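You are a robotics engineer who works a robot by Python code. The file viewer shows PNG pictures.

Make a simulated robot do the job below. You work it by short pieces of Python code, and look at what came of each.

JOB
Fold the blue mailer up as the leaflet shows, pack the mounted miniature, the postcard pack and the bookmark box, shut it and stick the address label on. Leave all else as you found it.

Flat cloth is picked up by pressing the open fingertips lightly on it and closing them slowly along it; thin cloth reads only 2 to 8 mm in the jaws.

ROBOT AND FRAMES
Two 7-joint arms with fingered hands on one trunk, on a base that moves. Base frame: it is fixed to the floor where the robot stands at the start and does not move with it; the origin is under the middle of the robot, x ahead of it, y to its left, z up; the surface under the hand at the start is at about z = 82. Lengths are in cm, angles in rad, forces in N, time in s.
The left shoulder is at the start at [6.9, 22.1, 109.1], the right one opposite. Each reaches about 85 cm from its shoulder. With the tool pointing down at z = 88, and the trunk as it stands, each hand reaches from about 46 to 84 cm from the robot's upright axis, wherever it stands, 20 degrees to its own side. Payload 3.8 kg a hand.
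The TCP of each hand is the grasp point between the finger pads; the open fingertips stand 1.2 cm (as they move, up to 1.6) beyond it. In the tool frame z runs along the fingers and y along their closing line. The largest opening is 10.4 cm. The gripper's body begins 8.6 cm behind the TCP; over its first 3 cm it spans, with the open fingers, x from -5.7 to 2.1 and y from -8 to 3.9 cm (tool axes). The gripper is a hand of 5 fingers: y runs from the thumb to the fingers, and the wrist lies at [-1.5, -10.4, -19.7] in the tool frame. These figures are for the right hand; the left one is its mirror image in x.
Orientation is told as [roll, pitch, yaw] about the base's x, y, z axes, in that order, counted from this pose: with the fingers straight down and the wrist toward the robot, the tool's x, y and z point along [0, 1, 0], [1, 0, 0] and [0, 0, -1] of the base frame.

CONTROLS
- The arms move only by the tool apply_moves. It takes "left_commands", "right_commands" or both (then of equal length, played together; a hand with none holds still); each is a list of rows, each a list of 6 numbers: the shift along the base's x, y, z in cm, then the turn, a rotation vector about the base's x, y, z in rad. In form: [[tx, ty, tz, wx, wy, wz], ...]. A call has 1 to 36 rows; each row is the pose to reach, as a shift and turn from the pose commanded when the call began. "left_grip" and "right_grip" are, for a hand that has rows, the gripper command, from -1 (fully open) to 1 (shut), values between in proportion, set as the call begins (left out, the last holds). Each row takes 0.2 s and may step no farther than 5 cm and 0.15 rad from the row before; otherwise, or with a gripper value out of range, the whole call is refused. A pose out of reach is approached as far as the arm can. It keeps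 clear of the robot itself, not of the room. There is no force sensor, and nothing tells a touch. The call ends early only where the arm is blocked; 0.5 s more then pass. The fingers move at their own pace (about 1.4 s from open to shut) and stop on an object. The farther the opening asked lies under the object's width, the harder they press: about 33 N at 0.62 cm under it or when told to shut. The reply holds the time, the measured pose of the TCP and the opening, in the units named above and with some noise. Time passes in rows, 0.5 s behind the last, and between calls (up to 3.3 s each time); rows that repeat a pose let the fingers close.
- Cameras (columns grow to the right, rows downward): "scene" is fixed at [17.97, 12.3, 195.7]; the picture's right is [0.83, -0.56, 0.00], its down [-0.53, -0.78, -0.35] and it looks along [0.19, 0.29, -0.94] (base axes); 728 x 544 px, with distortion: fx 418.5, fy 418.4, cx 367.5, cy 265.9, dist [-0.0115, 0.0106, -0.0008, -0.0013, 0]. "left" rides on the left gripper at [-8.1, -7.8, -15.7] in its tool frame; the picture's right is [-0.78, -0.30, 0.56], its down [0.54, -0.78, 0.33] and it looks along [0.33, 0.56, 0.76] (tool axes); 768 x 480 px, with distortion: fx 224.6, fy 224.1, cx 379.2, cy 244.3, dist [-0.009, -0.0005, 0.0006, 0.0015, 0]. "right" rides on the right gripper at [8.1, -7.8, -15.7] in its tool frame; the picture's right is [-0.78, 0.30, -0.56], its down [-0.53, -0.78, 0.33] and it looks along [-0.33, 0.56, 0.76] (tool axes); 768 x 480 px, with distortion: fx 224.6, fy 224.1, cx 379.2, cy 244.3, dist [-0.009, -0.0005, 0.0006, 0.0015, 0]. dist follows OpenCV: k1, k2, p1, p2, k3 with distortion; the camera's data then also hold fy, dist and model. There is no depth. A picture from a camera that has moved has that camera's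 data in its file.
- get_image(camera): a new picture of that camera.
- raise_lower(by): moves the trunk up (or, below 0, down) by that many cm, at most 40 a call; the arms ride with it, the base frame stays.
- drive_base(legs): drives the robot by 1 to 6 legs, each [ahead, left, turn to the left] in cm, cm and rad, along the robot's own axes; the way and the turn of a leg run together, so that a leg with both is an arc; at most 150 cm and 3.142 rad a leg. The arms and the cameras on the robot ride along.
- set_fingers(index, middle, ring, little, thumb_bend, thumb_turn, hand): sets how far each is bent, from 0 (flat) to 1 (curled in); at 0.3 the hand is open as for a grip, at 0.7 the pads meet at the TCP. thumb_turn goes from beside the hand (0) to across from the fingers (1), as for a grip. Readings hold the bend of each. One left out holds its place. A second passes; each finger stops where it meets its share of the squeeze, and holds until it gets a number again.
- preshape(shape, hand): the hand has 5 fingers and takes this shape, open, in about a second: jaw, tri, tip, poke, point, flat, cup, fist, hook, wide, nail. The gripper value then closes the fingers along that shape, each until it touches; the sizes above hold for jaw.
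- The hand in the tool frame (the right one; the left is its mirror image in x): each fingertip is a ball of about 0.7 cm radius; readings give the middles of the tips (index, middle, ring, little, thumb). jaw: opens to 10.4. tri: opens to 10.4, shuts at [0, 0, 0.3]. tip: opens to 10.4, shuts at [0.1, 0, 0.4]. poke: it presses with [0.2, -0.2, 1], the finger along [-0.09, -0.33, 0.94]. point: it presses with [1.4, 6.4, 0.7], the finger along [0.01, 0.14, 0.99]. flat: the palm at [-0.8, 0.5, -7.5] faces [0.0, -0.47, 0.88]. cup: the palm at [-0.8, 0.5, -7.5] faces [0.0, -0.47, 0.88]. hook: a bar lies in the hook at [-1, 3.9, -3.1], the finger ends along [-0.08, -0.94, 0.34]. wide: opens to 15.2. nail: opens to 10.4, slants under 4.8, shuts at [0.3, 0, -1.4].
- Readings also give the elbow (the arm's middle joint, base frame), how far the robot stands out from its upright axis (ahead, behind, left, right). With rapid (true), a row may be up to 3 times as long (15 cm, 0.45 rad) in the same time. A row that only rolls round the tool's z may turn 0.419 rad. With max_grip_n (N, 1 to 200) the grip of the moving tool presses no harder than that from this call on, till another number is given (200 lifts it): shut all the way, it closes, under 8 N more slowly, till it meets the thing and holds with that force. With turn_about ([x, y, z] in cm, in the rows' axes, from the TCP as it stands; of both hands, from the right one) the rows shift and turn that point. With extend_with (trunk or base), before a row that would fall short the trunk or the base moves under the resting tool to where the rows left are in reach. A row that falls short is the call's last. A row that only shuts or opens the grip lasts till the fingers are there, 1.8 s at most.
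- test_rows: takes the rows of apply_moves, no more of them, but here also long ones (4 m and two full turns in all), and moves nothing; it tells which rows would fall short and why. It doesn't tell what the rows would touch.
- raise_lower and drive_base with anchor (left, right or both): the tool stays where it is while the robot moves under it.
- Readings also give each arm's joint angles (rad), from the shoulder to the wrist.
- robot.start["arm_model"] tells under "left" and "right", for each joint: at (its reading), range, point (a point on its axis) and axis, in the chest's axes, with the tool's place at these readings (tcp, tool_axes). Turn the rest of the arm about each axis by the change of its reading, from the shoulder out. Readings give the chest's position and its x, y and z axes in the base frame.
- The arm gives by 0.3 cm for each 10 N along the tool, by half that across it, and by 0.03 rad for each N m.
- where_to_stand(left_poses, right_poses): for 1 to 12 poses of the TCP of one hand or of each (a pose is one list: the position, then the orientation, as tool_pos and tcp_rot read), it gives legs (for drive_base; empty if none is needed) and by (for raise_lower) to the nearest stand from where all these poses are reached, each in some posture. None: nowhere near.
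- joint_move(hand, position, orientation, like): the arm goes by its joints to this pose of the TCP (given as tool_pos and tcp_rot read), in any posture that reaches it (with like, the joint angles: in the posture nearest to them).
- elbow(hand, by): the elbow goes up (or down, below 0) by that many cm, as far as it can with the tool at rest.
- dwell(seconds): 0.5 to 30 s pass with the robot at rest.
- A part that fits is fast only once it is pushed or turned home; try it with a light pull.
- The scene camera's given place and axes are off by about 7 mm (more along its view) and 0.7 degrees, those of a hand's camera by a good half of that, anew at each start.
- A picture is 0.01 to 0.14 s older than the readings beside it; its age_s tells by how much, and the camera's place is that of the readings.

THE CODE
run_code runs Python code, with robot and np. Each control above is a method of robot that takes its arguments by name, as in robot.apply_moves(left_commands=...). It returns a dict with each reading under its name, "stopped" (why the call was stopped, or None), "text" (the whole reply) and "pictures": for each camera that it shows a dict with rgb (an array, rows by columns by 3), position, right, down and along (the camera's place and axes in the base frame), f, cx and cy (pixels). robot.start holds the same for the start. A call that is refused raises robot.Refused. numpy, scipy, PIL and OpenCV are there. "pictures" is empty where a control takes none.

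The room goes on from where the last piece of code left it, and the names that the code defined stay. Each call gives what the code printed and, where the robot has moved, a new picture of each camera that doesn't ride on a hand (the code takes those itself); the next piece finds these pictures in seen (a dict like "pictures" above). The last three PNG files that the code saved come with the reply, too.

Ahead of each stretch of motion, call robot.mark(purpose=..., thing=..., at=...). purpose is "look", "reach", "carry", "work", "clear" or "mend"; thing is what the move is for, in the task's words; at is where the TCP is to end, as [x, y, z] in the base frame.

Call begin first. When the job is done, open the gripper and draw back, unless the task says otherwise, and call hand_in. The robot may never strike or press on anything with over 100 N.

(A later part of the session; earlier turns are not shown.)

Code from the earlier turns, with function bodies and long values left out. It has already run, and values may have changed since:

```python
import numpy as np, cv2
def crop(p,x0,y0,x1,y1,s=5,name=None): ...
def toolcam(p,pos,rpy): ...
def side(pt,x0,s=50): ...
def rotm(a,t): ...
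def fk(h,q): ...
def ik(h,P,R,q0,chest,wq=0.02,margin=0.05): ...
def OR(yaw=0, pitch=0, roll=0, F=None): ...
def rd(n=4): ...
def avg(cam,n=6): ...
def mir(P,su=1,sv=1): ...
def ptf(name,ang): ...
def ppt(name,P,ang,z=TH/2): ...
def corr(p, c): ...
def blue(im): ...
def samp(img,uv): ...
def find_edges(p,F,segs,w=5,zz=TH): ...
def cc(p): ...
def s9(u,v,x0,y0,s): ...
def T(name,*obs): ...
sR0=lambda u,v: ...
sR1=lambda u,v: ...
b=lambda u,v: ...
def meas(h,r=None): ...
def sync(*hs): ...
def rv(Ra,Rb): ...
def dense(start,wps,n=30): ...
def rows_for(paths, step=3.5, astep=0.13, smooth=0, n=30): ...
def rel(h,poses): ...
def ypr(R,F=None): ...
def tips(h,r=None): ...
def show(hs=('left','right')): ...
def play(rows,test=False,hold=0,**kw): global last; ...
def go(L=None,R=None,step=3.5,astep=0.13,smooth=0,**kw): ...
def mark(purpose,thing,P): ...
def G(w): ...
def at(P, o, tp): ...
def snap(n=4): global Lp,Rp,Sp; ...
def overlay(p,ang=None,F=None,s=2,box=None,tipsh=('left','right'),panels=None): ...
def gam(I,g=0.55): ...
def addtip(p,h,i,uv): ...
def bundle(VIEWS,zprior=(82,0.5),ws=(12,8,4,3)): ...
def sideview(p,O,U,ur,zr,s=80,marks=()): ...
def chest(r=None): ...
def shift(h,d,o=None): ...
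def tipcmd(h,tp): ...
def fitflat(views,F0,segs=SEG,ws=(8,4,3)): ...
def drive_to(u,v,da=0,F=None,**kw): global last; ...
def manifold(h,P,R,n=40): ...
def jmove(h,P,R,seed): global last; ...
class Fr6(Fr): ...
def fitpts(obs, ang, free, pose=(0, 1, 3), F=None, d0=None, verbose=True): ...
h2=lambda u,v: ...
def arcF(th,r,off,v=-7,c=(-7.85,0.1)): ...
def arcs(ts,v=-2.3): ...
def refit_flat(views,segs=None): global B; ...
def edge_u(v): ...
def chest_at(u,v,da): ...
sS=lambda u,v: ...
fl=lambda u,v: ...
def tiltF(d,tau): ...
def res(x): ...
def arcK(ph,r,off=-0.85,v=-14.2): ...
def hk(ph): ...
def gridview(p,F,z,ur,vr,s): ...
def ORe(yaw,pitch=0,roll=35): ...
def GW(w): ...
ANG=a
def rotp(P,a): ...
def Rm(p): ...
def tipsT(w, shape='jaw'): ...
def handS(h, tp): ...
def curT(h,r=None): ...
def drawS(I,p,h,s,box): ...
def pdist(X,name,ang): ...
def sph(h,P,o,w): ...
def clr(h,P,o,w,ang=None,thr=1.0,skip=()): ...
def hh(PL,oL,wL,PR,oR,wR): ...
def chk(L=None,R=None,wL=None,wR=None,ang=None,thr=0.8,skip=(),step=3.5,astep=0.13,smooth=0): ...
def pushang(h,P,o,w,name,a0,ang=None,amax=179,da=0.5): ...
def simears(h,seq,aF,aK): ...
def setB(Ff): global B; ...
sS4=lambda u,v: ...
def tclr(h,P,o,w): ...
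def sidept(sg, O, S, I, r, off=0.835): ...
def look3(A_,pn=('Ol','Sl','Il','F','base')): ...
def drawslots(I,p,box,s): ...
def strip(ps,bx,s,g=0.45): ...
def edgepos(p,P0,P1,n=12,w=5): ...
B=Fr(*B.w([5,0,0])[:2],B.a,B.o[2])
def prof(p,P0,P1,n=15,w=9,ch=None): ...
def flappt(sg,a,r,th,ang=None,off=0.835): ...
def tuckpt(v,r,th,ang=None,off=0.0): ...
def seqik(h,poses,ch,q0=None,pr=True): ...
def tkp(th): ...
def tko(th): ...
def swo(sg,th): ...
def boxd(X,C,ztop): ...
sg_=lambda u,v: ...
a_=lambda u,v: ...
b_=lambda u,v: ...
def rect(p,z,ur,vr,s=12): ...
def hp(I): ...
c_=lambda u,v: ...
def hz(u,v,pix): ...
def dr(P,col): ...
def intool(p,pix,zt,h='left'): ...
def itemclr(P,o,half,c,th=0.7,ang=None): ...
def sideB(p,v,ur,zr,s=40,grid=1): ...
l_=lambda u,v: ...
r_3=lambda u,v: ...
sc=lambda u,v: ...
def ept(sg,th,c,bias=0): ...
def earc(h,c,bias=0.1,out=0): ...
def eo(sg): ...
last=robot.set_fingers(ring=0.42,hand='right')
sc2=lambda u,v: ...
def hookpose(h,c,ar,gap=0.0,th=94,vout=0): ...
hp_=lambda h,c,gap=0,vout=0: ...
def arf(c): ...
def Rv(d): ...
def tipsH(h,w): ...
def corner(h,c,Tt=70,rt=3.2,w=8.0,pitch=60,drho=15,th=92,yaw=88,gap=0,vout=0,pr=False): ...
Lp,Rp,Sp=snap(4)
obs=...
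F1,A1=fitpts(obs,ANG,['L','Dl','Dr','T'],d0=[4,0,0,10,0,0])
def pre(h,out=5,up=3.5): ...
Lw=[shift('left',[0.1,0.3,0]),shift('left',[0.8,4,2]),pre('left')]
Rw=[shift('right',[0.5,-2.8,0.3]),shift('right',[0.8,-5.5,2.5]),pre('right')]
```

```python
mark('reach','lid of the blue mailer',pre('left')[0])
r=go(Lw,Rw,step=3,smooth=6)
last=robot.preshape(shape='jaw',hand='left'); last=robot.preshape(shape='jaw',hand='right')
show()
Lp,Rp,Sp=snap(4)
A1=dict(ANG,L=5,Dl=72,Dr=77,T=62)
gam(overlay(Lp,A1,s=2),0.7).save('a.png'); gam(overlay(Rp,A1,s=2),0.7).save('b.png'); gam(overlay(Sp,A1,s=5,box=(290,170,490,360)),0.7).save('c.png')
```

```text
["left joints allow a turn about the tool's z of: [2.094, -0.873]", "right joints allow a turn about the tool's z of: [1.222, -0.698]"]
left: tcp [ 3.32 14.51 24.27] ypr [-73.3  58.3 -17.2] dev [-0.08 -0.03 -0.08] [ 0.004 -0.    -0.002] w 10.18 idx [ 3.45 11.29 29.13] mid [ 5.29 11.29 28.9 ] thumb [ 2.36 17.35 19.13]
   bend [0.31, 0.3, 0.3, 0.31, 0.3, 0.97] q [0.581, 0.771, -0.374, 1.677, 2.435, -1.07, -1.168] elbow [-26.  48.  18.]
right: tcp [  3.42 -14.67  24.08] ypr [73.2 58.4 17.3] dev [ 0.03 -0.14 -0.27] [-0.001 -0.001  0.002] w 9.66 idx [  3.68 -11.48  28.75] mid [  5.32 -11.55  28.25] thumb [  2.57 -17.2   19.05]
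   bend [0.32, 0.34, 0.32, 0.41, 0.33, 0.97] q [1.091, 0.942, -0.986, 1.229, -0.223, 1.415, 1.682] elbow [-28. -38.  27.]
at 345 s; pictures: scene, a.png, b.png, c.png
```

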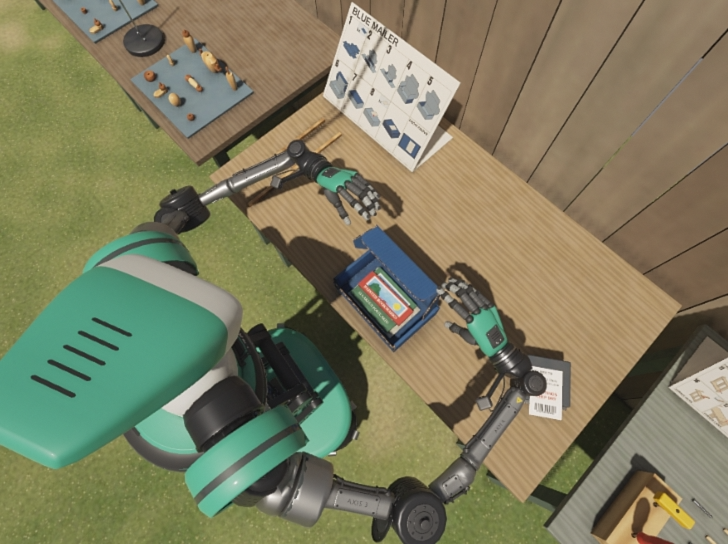

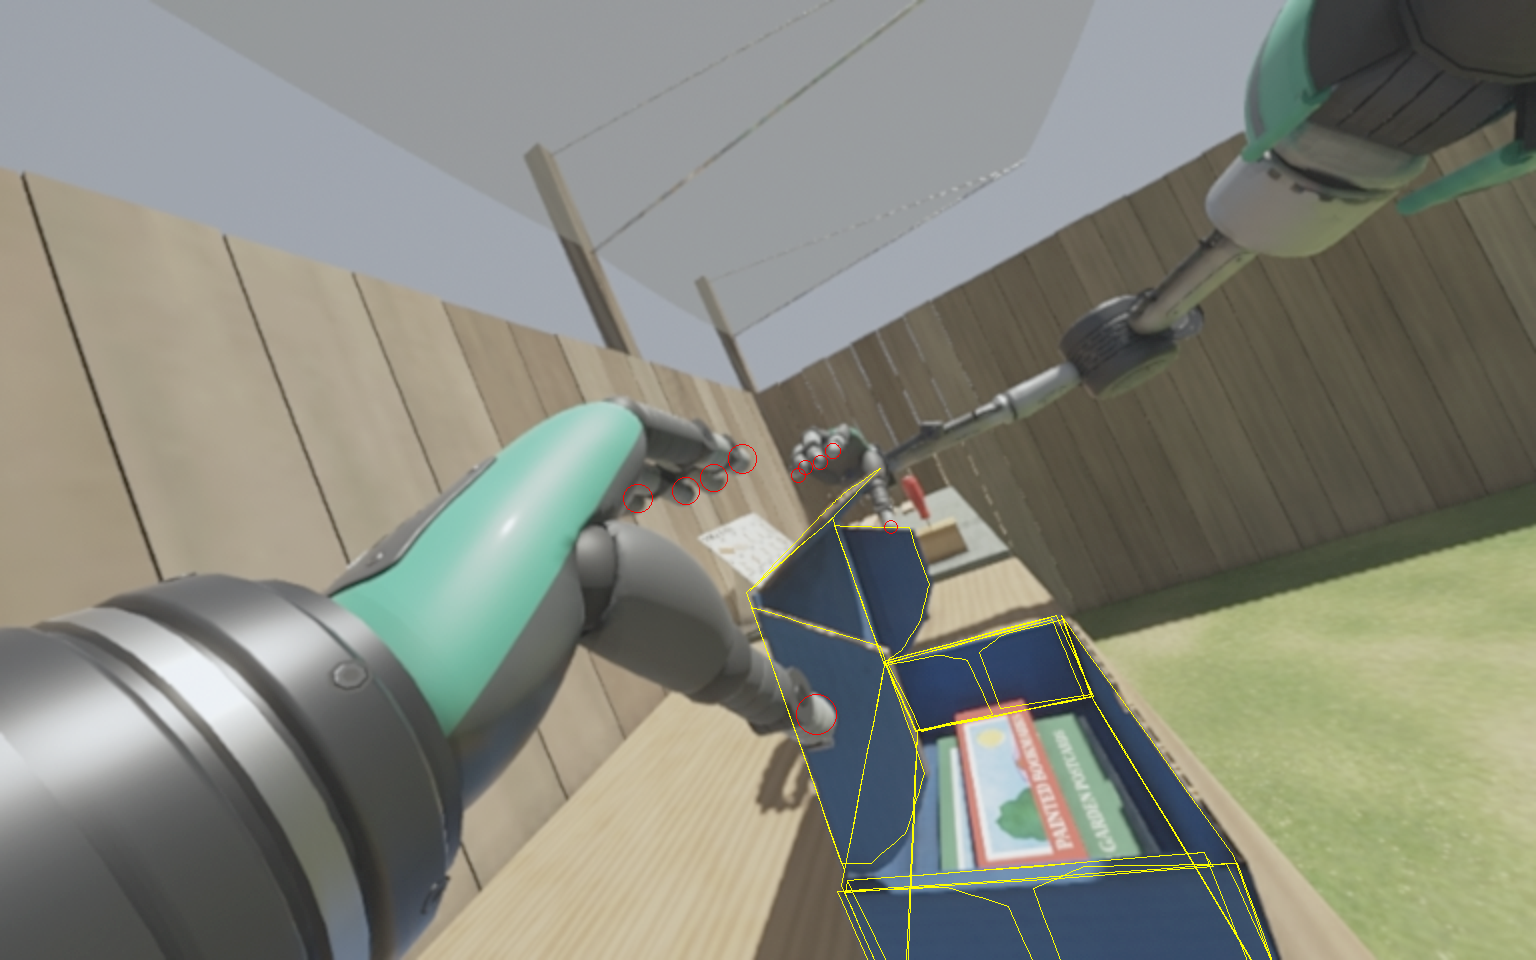

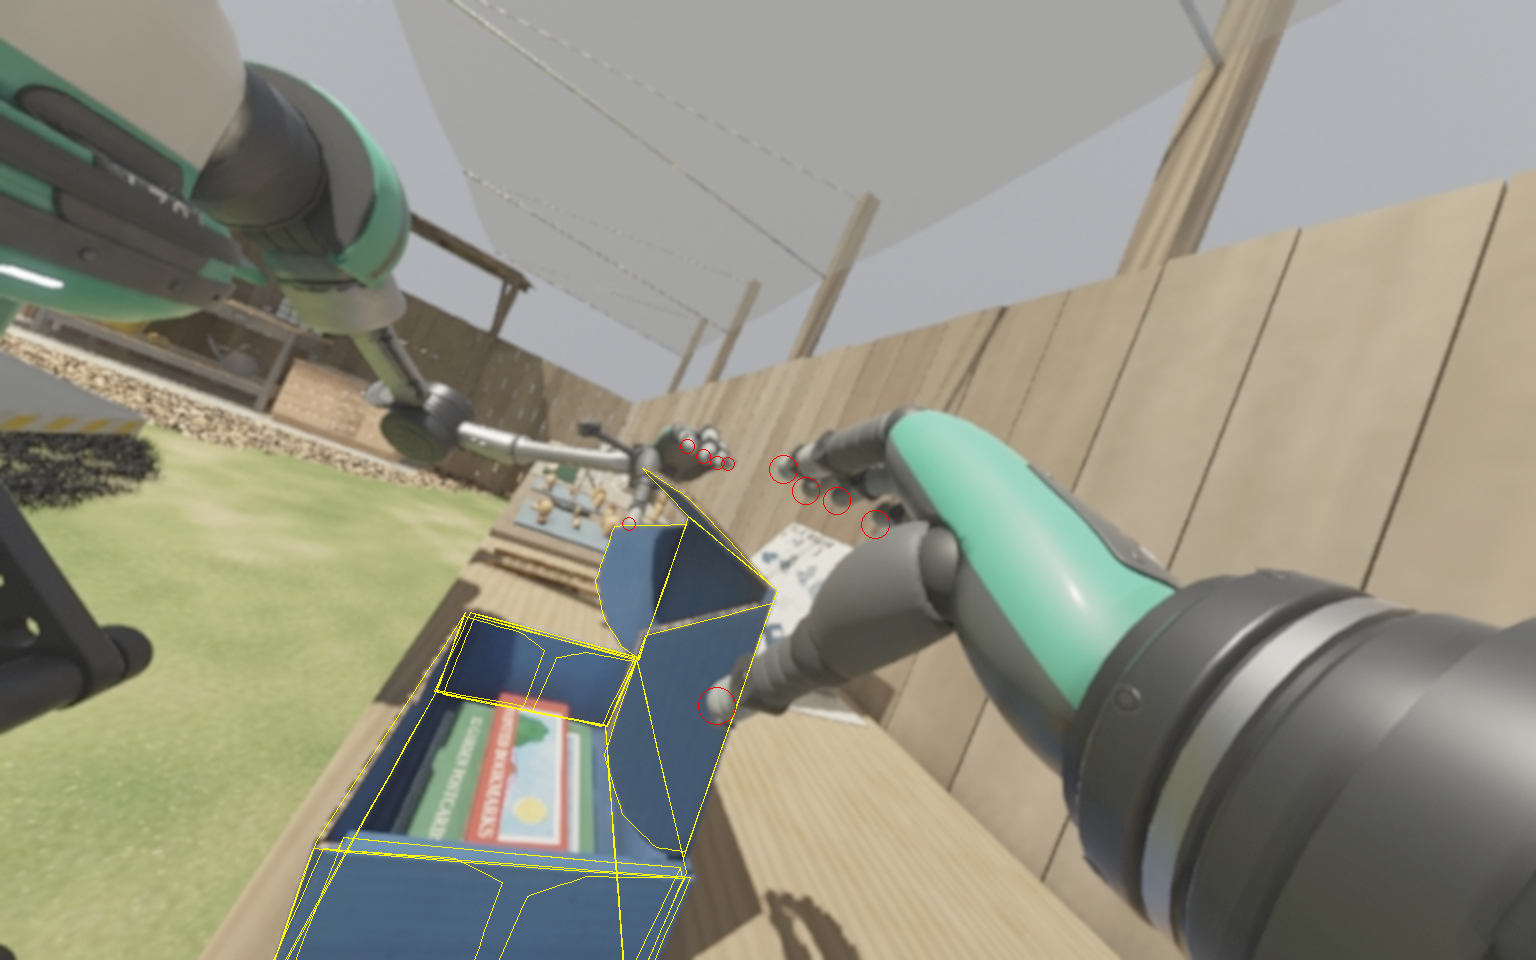

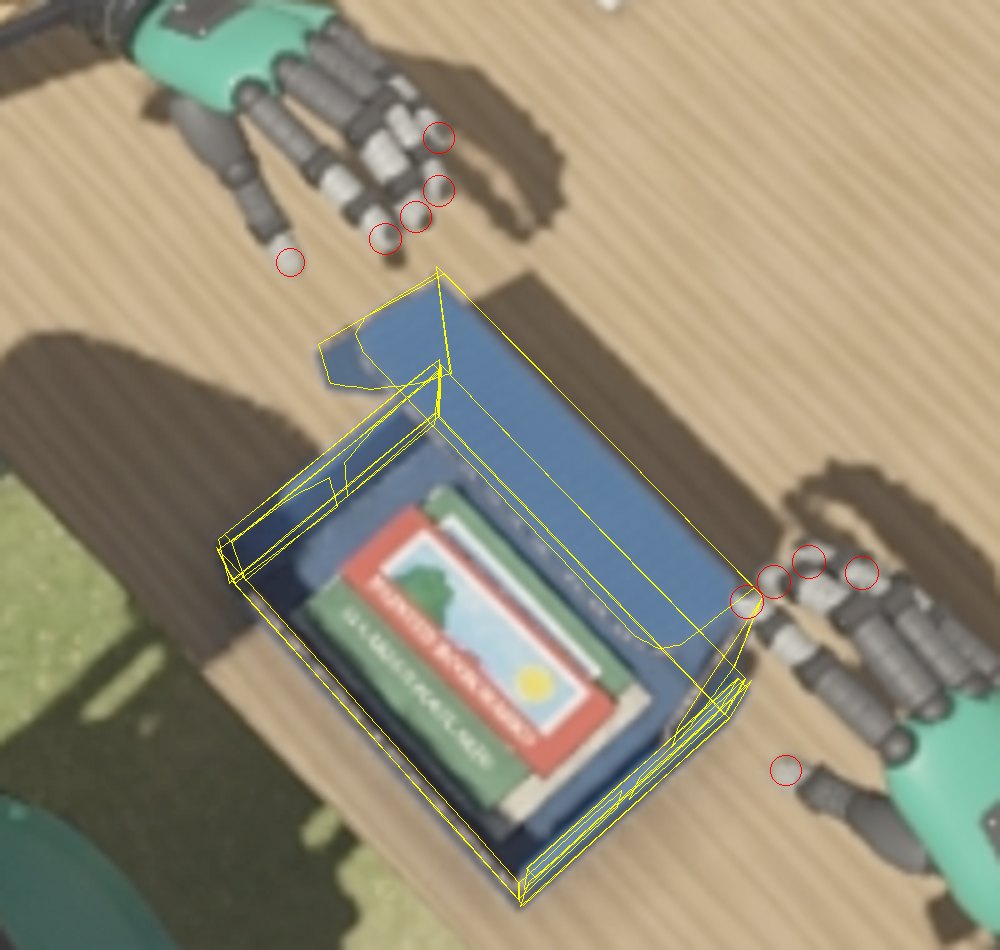

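```python
ANG.update(A1)
def cpath(h):
    return [corner(h,5,Tt=62,rt=3.0,gap=0.8,vout=1.8),corner(h,8,Tt=66,rt=3.0,vout=0.3),corner(h,12,Tt=69,rt=3.0),corner(h,18,Tt=70,rt=3.0)]
mark('work','lid of the blue mailer',cpath('left')[-1][0])
r=go(cpath('left'),cpath('right'),step=[1.8,0.8,0.8,0.8],astep=0.06,left_grip=G(8.0),right_grip=G(8.0))
show()
Lp,Rp,Sp=snap(4)
A1=dict(ANG,L=18,Dl=92,Dr=92,T=70)
gam(overlay(Lp,A1,s=2),0.7).save('a.png'); gam(overlay(Rp,A1,s=2),0.7).save('b.png'); gam(overlay(Sp,A1,s=5,box=(290,170,490,360)),0.7).save('c.png')
```

```text
["left joints allow a turn about the tool's z of: [2.269, -0.873]", "right joints allow a turn about the tool's z of: [1.222, -4.538]"]
left: tcp [ 0.64  9.71 19.27] ypr [-93.   59.9   5.9] dev [-0.14  0.17  0.05] [0.002 0.001 0.002] w 8.23 idx [-0.07  6.88 23.23] mid [ 1.66  7.04 23.26] thumb [ 0.8  11.87 14.96]
   bend [0.39, 0.39, 0.39, 0.42, 0.37, 0.99] q [0.456, 0.682, -0.401, 1.763, 2.344, -1.002, -1.436] elbow [-28.  46.  15.]
right: tcp [ 0.64 -9.73 19.27] ypr [93.2 59.6 -6. ] dev [-0.14 -0.19  0.05] [-0.006  0.     0.   ] w 7.97 idx [-0.08 -6.92 23.13] mid [ 1.74 -7.   23.13] thumb [  0.73 -12.16  14.66]
   bend [0.39, 0.4, 0.39, 0.41, 0.39, 0.98] q [0.916, 0.969, -0.953, 1.429, -0.239, 1.29, 1.381] elbow [-31. -38.  25.]
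at 348 s; pictures: scene, a.png, b.png, c.png
```

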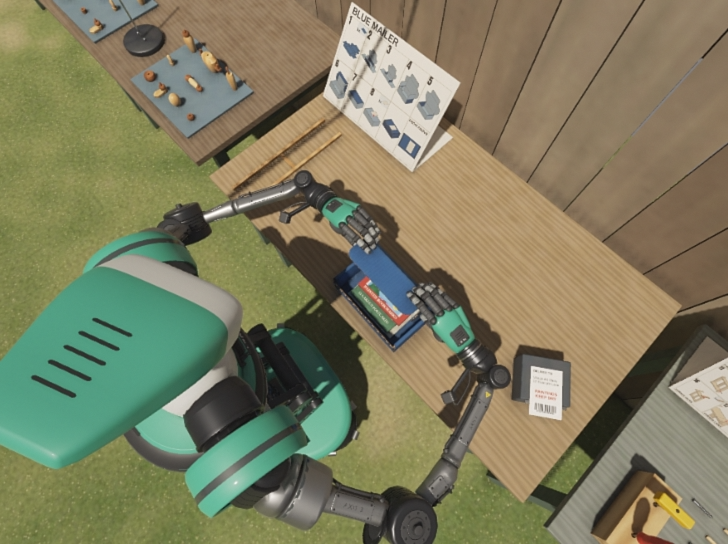

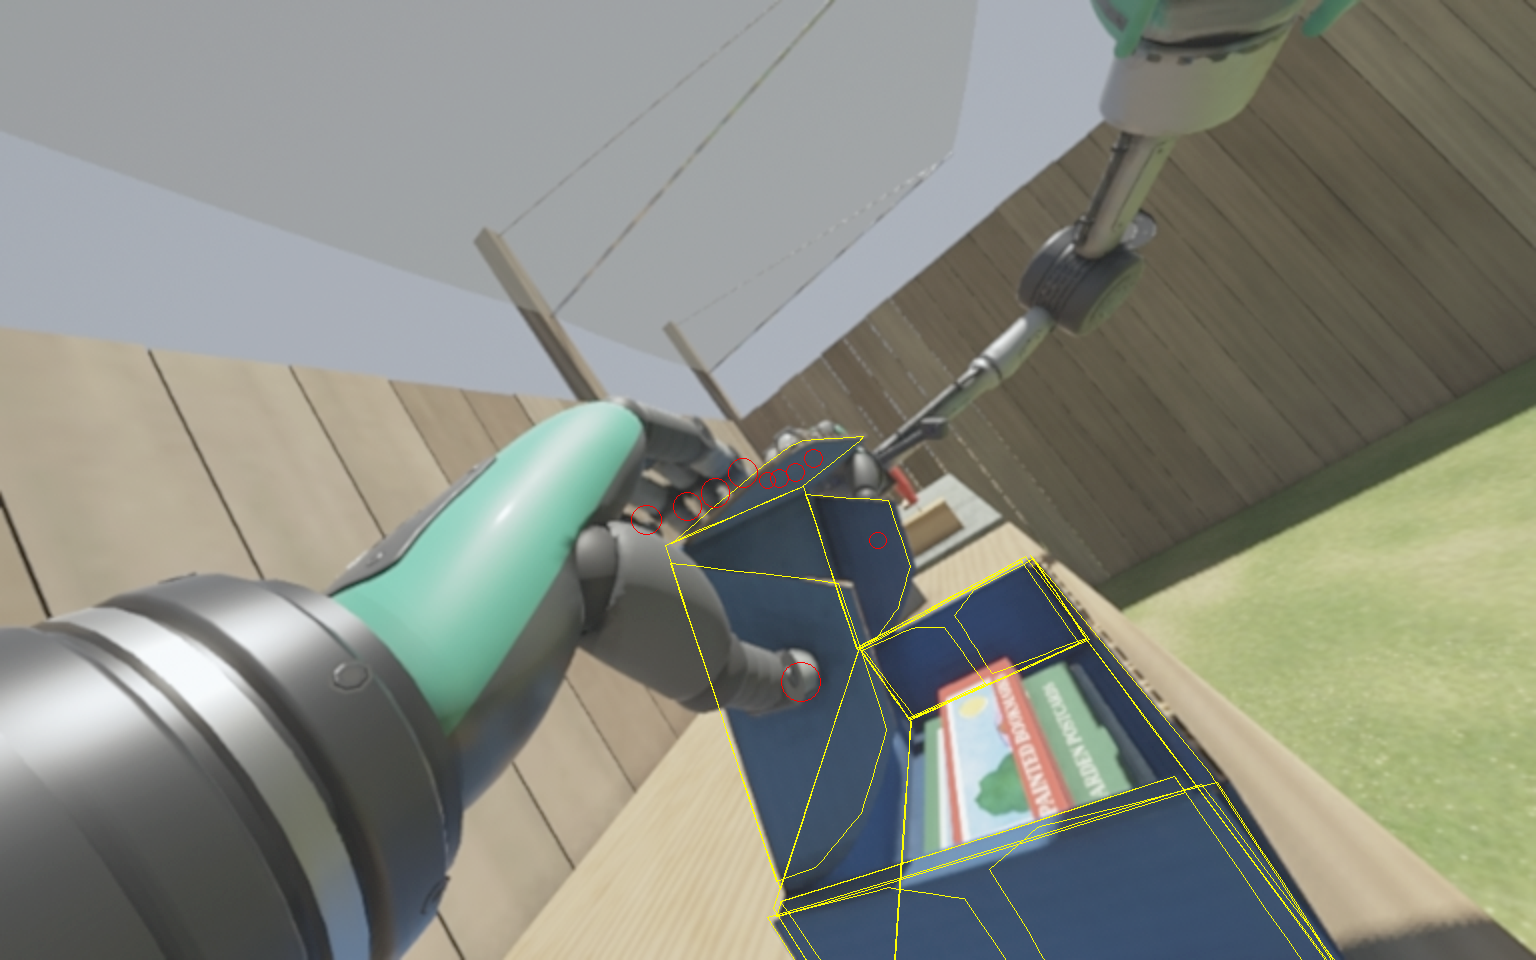

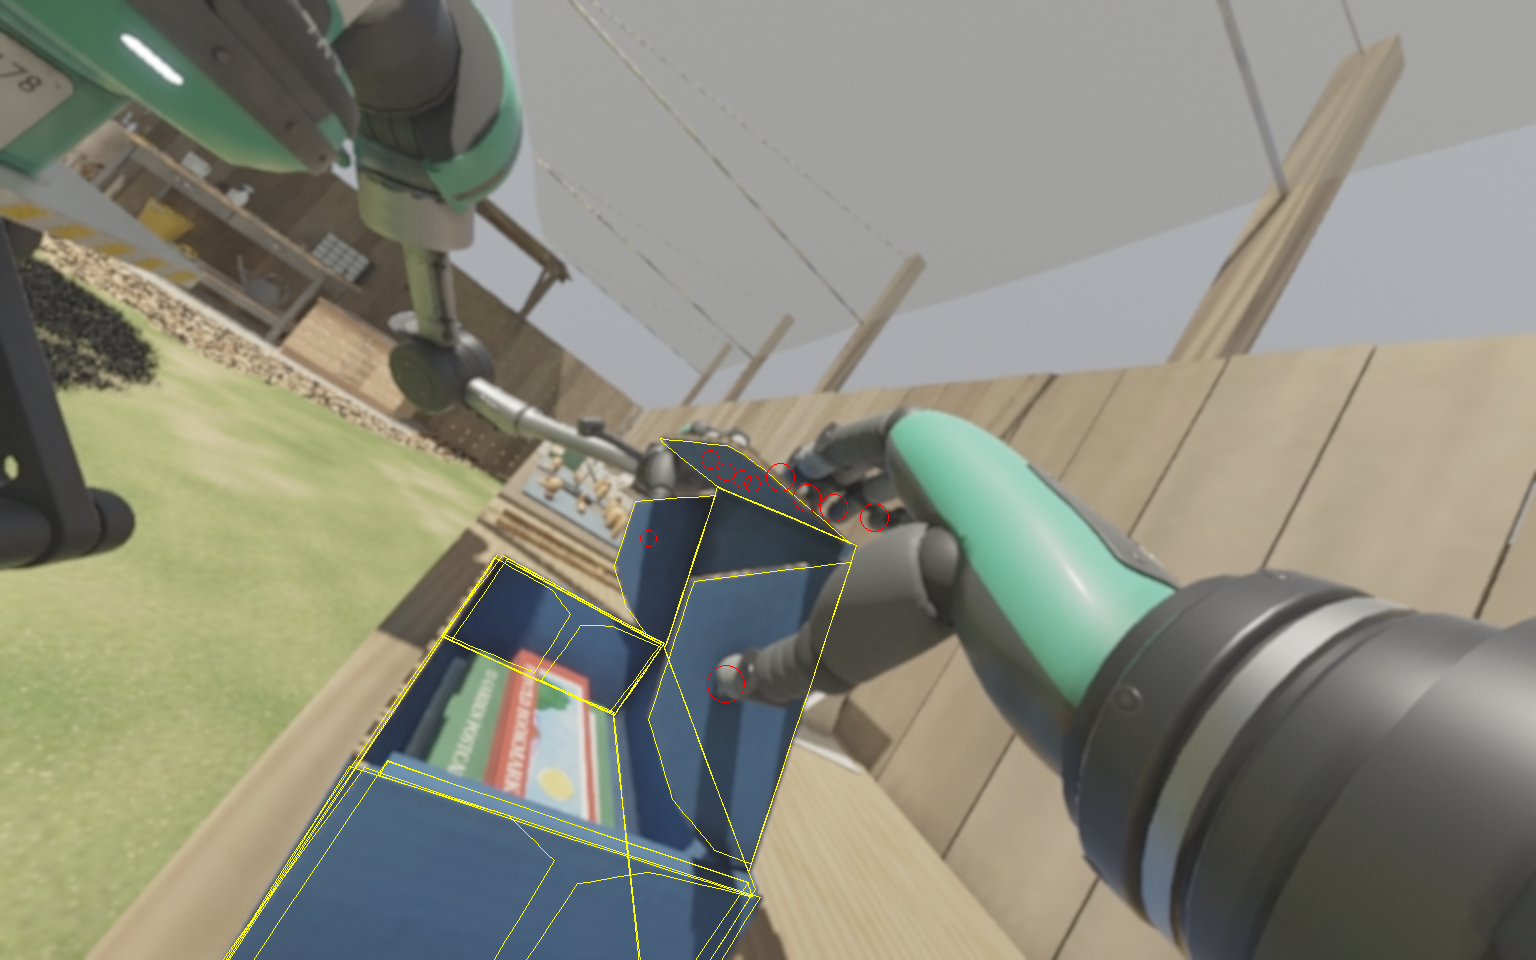

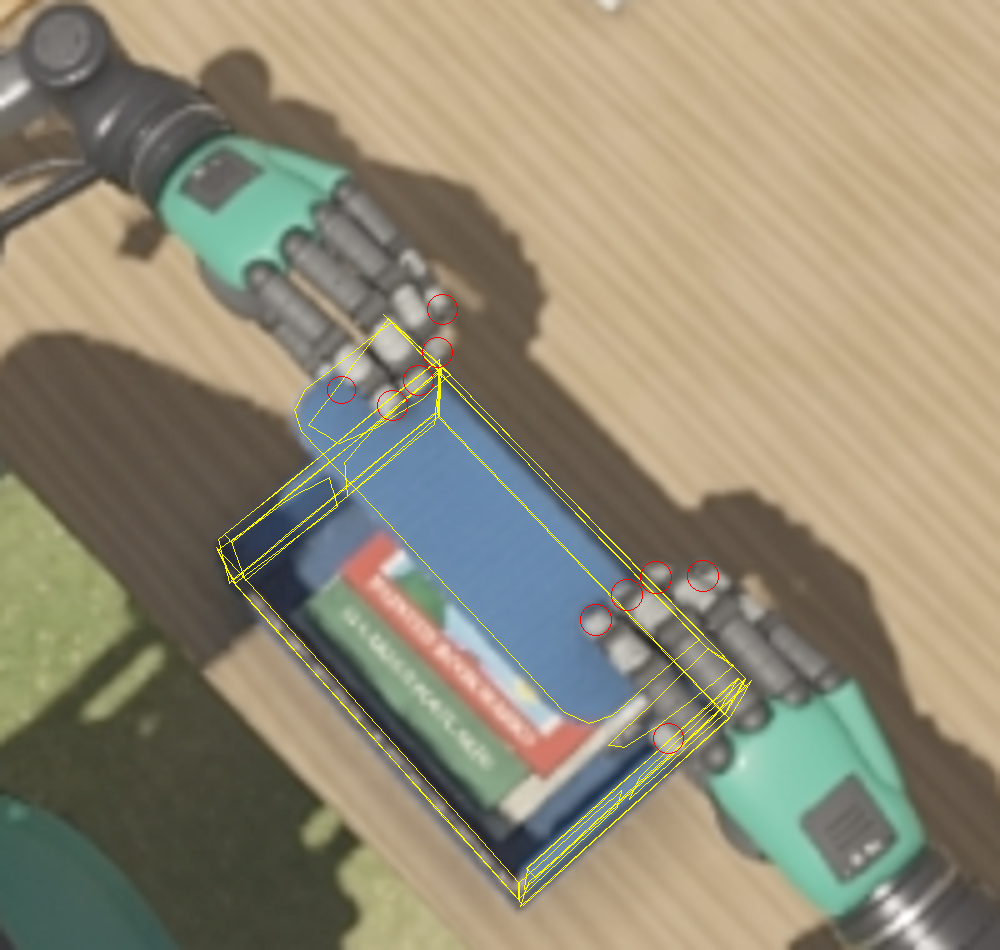

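```python
VO2={'left':-0.5,'right':-0.25}
def cpath(h): return [corner(h,c,Tt=t,rt=3.0,vout=VO2[h]) for c,t in ((20,70),(27,71),(34,72),(42,73))]
mark('work','lid of the blue mailer',cpath('left')[-1][0])
r=go(cpath('left'),cpath('right'),step=0.9,astep=0.06)
show()
Lp,Rp,Sp=snap(4)
A1=dict(ANG,L=42,Dl=92,Dr=92,T=73)
gam(overlay(Lp,A1,s=2,panels=['L','T','Dl','Dr','Ol','Or']),0.7).save('a.png'); gam(overlay(Rp,A1,s=2,panels=['L','T','Dl','Dr','Ol','Or']),0.7).save('b.png'); gam(overlay(Sp,A1,s=5,box=(290,170,490,360)),0.7).save('c.png')
```

```text
["left joints allow a turn about the tool's z of: [2.094, -1.92]", "right joints allow a turn about the tool's z of: [1.745, -4.014]"]
left: tcp [-3.49  9.13 15.19] ypr [-127.3   51.3   46.8] dev [-0.19  0.1  -0.03] [-0.004 -0.002  0.002] w 7.32 idx [-5.55  6.63 18.11] mid [-4.04  6.73 18.88] thumb [-1.67 11.11 11.52]
   bend [0.42, 0.43, 0.47, 0.48, 0.41, 0.99] q [0.237, 0.641, -0.319, 1.868, 2.279, -1.063, -1.916] elbow [-32.  46.  13.]
right: tcp [-3.35 -9.48 15.13] ypr [127.   51.5 -46.3] dev [-0.05 -0.2  -0.09] [0.002 0.004 0.001] w 7.35 idx [-5.47 -6.81 18.24] mid [-3.86 -7.08 18.93] thumb [ -1.47 -11.52  11.32]
   bend [0.41, 0.41, 0.46, 0.46, 0.42, 0.99] q [0.73, 1.045, -0.902, 1.555, -0.239, 1.314, 0.862] elbow [-34. -39.  24.]
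at 351 s; pictures: scene, a.png, b.png, c.png
```

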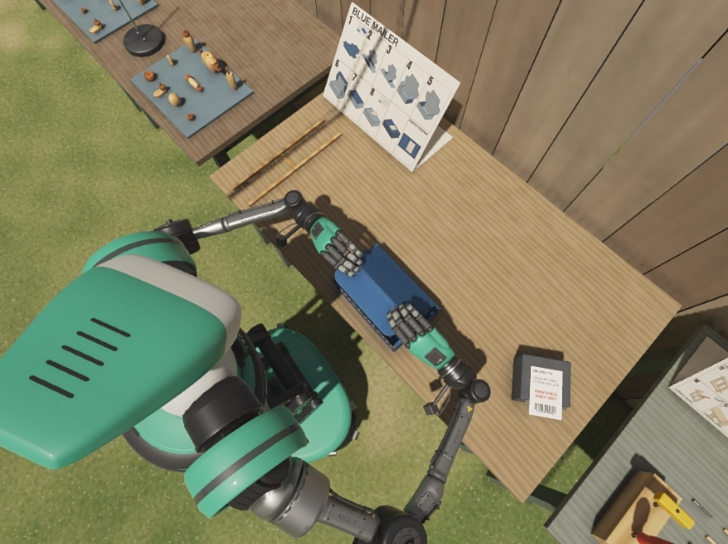

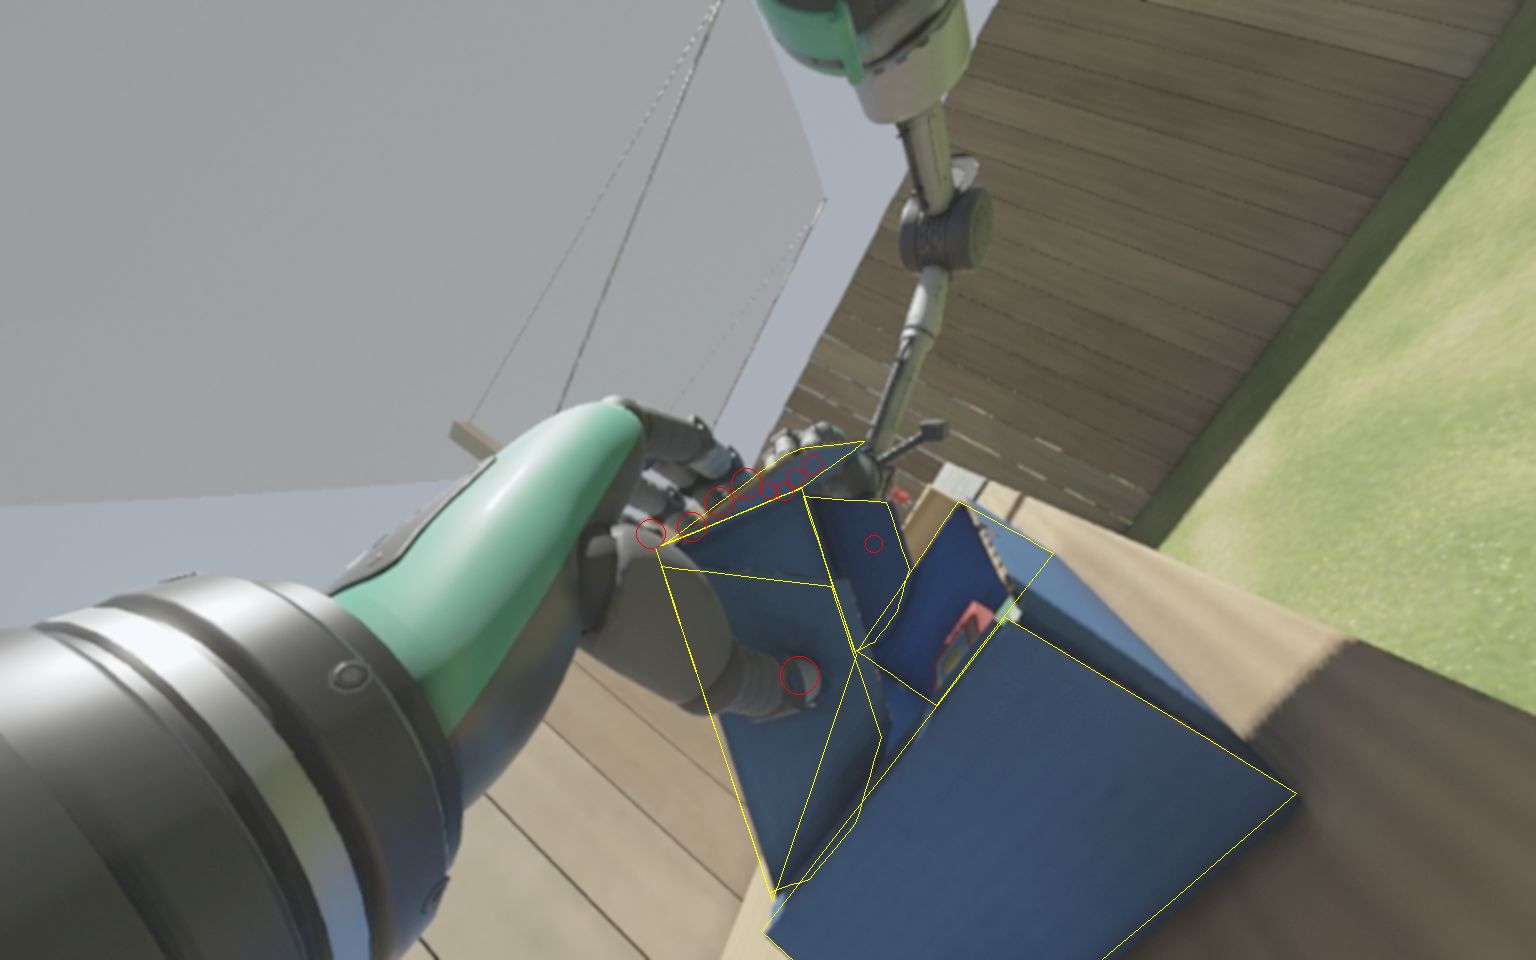

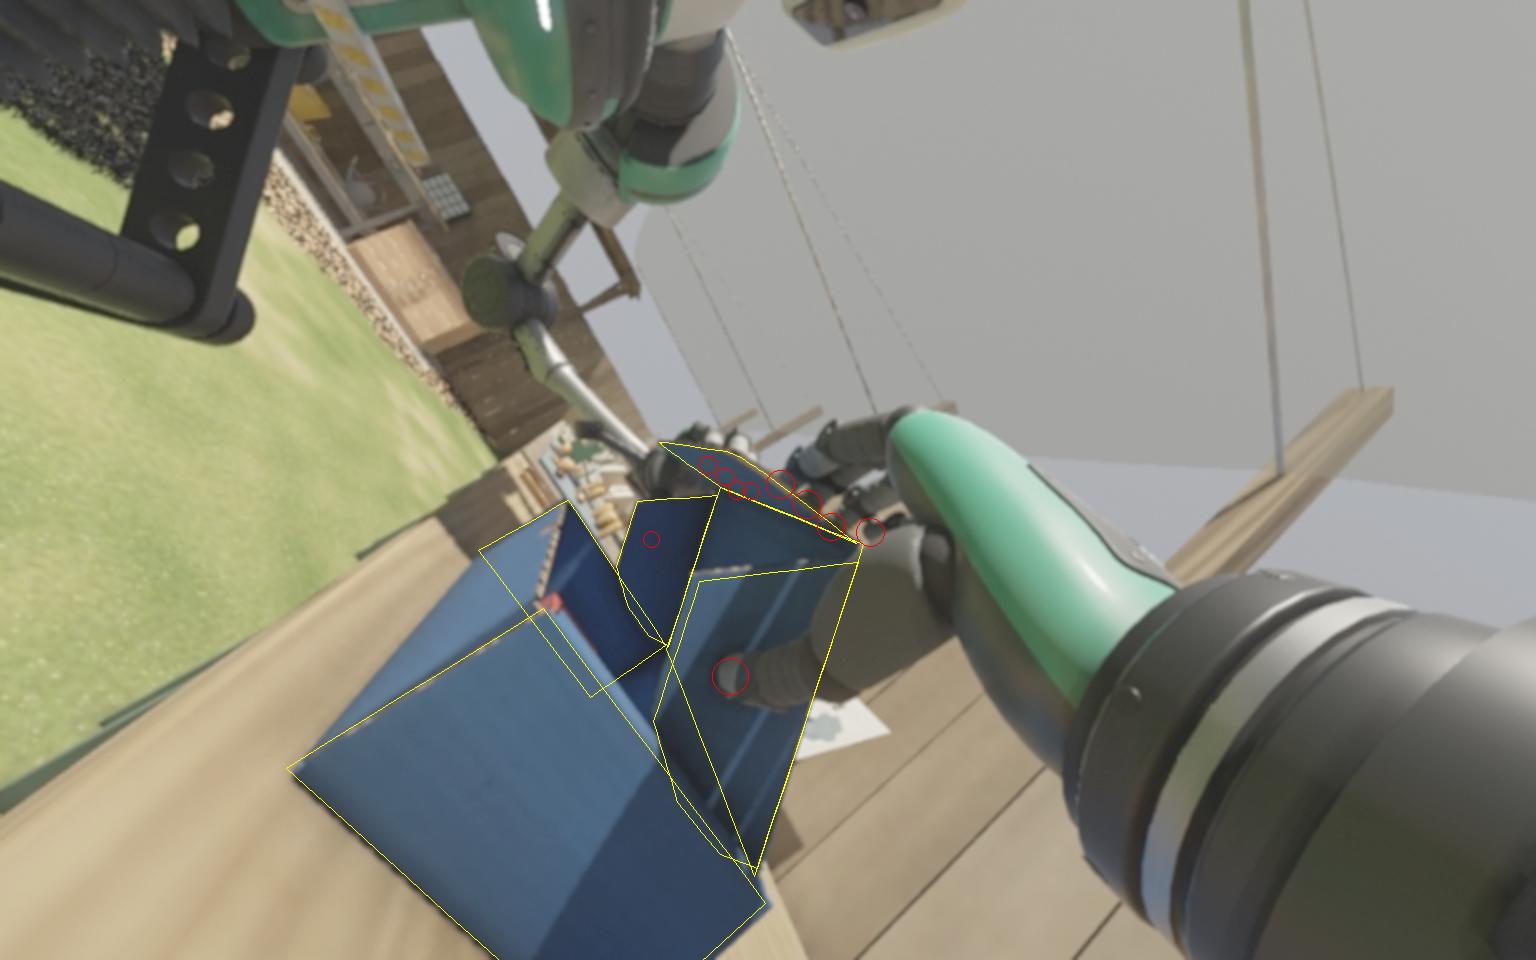

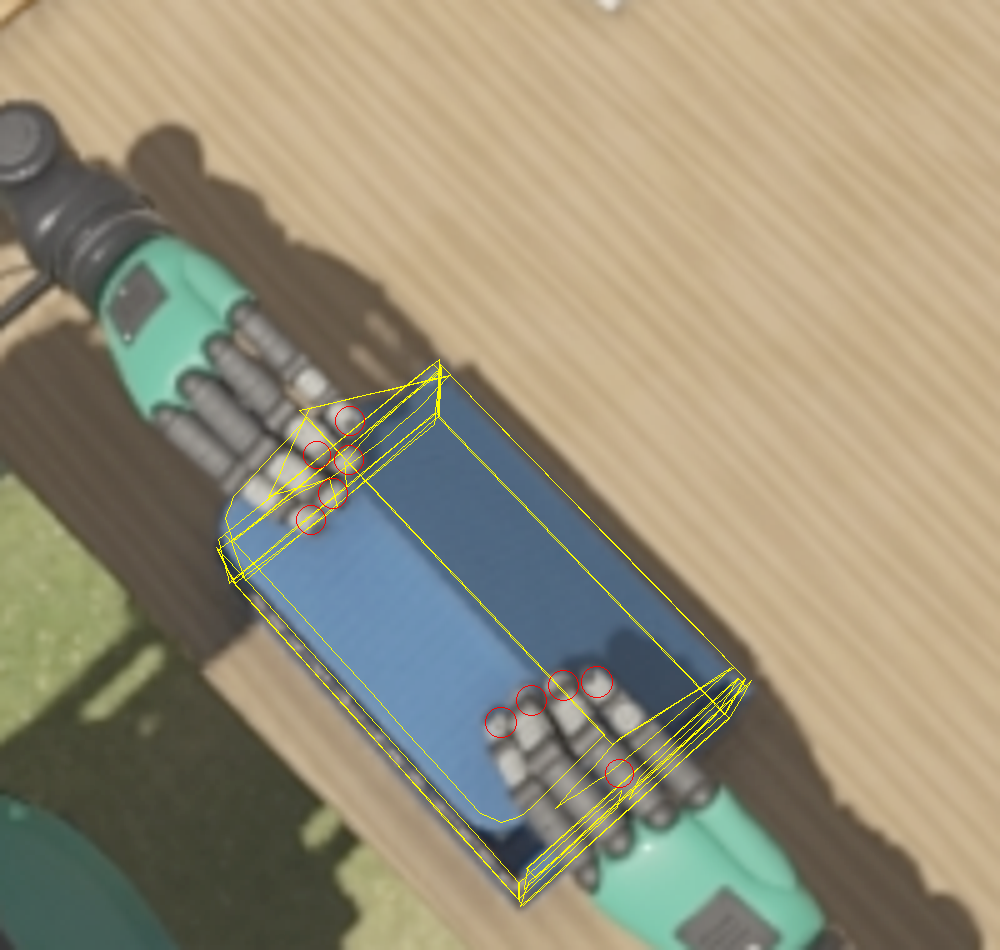

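```python
r=robot.get_image(camera='left'); print([k for k in r.keys()]); print(r['text'][:1500])
Lp,Rp,Sp=snap(6)
gam(crop(Lp,330,230,560,480,5),0.55).save('a.png'); gam(crop(Rp,220,230,450,480,5),0.55).save('b.png')
```

```text
['stopped', 'text', 'taken', 'pictures']
taken
at 351 s; pictures: a.png, b.png
```

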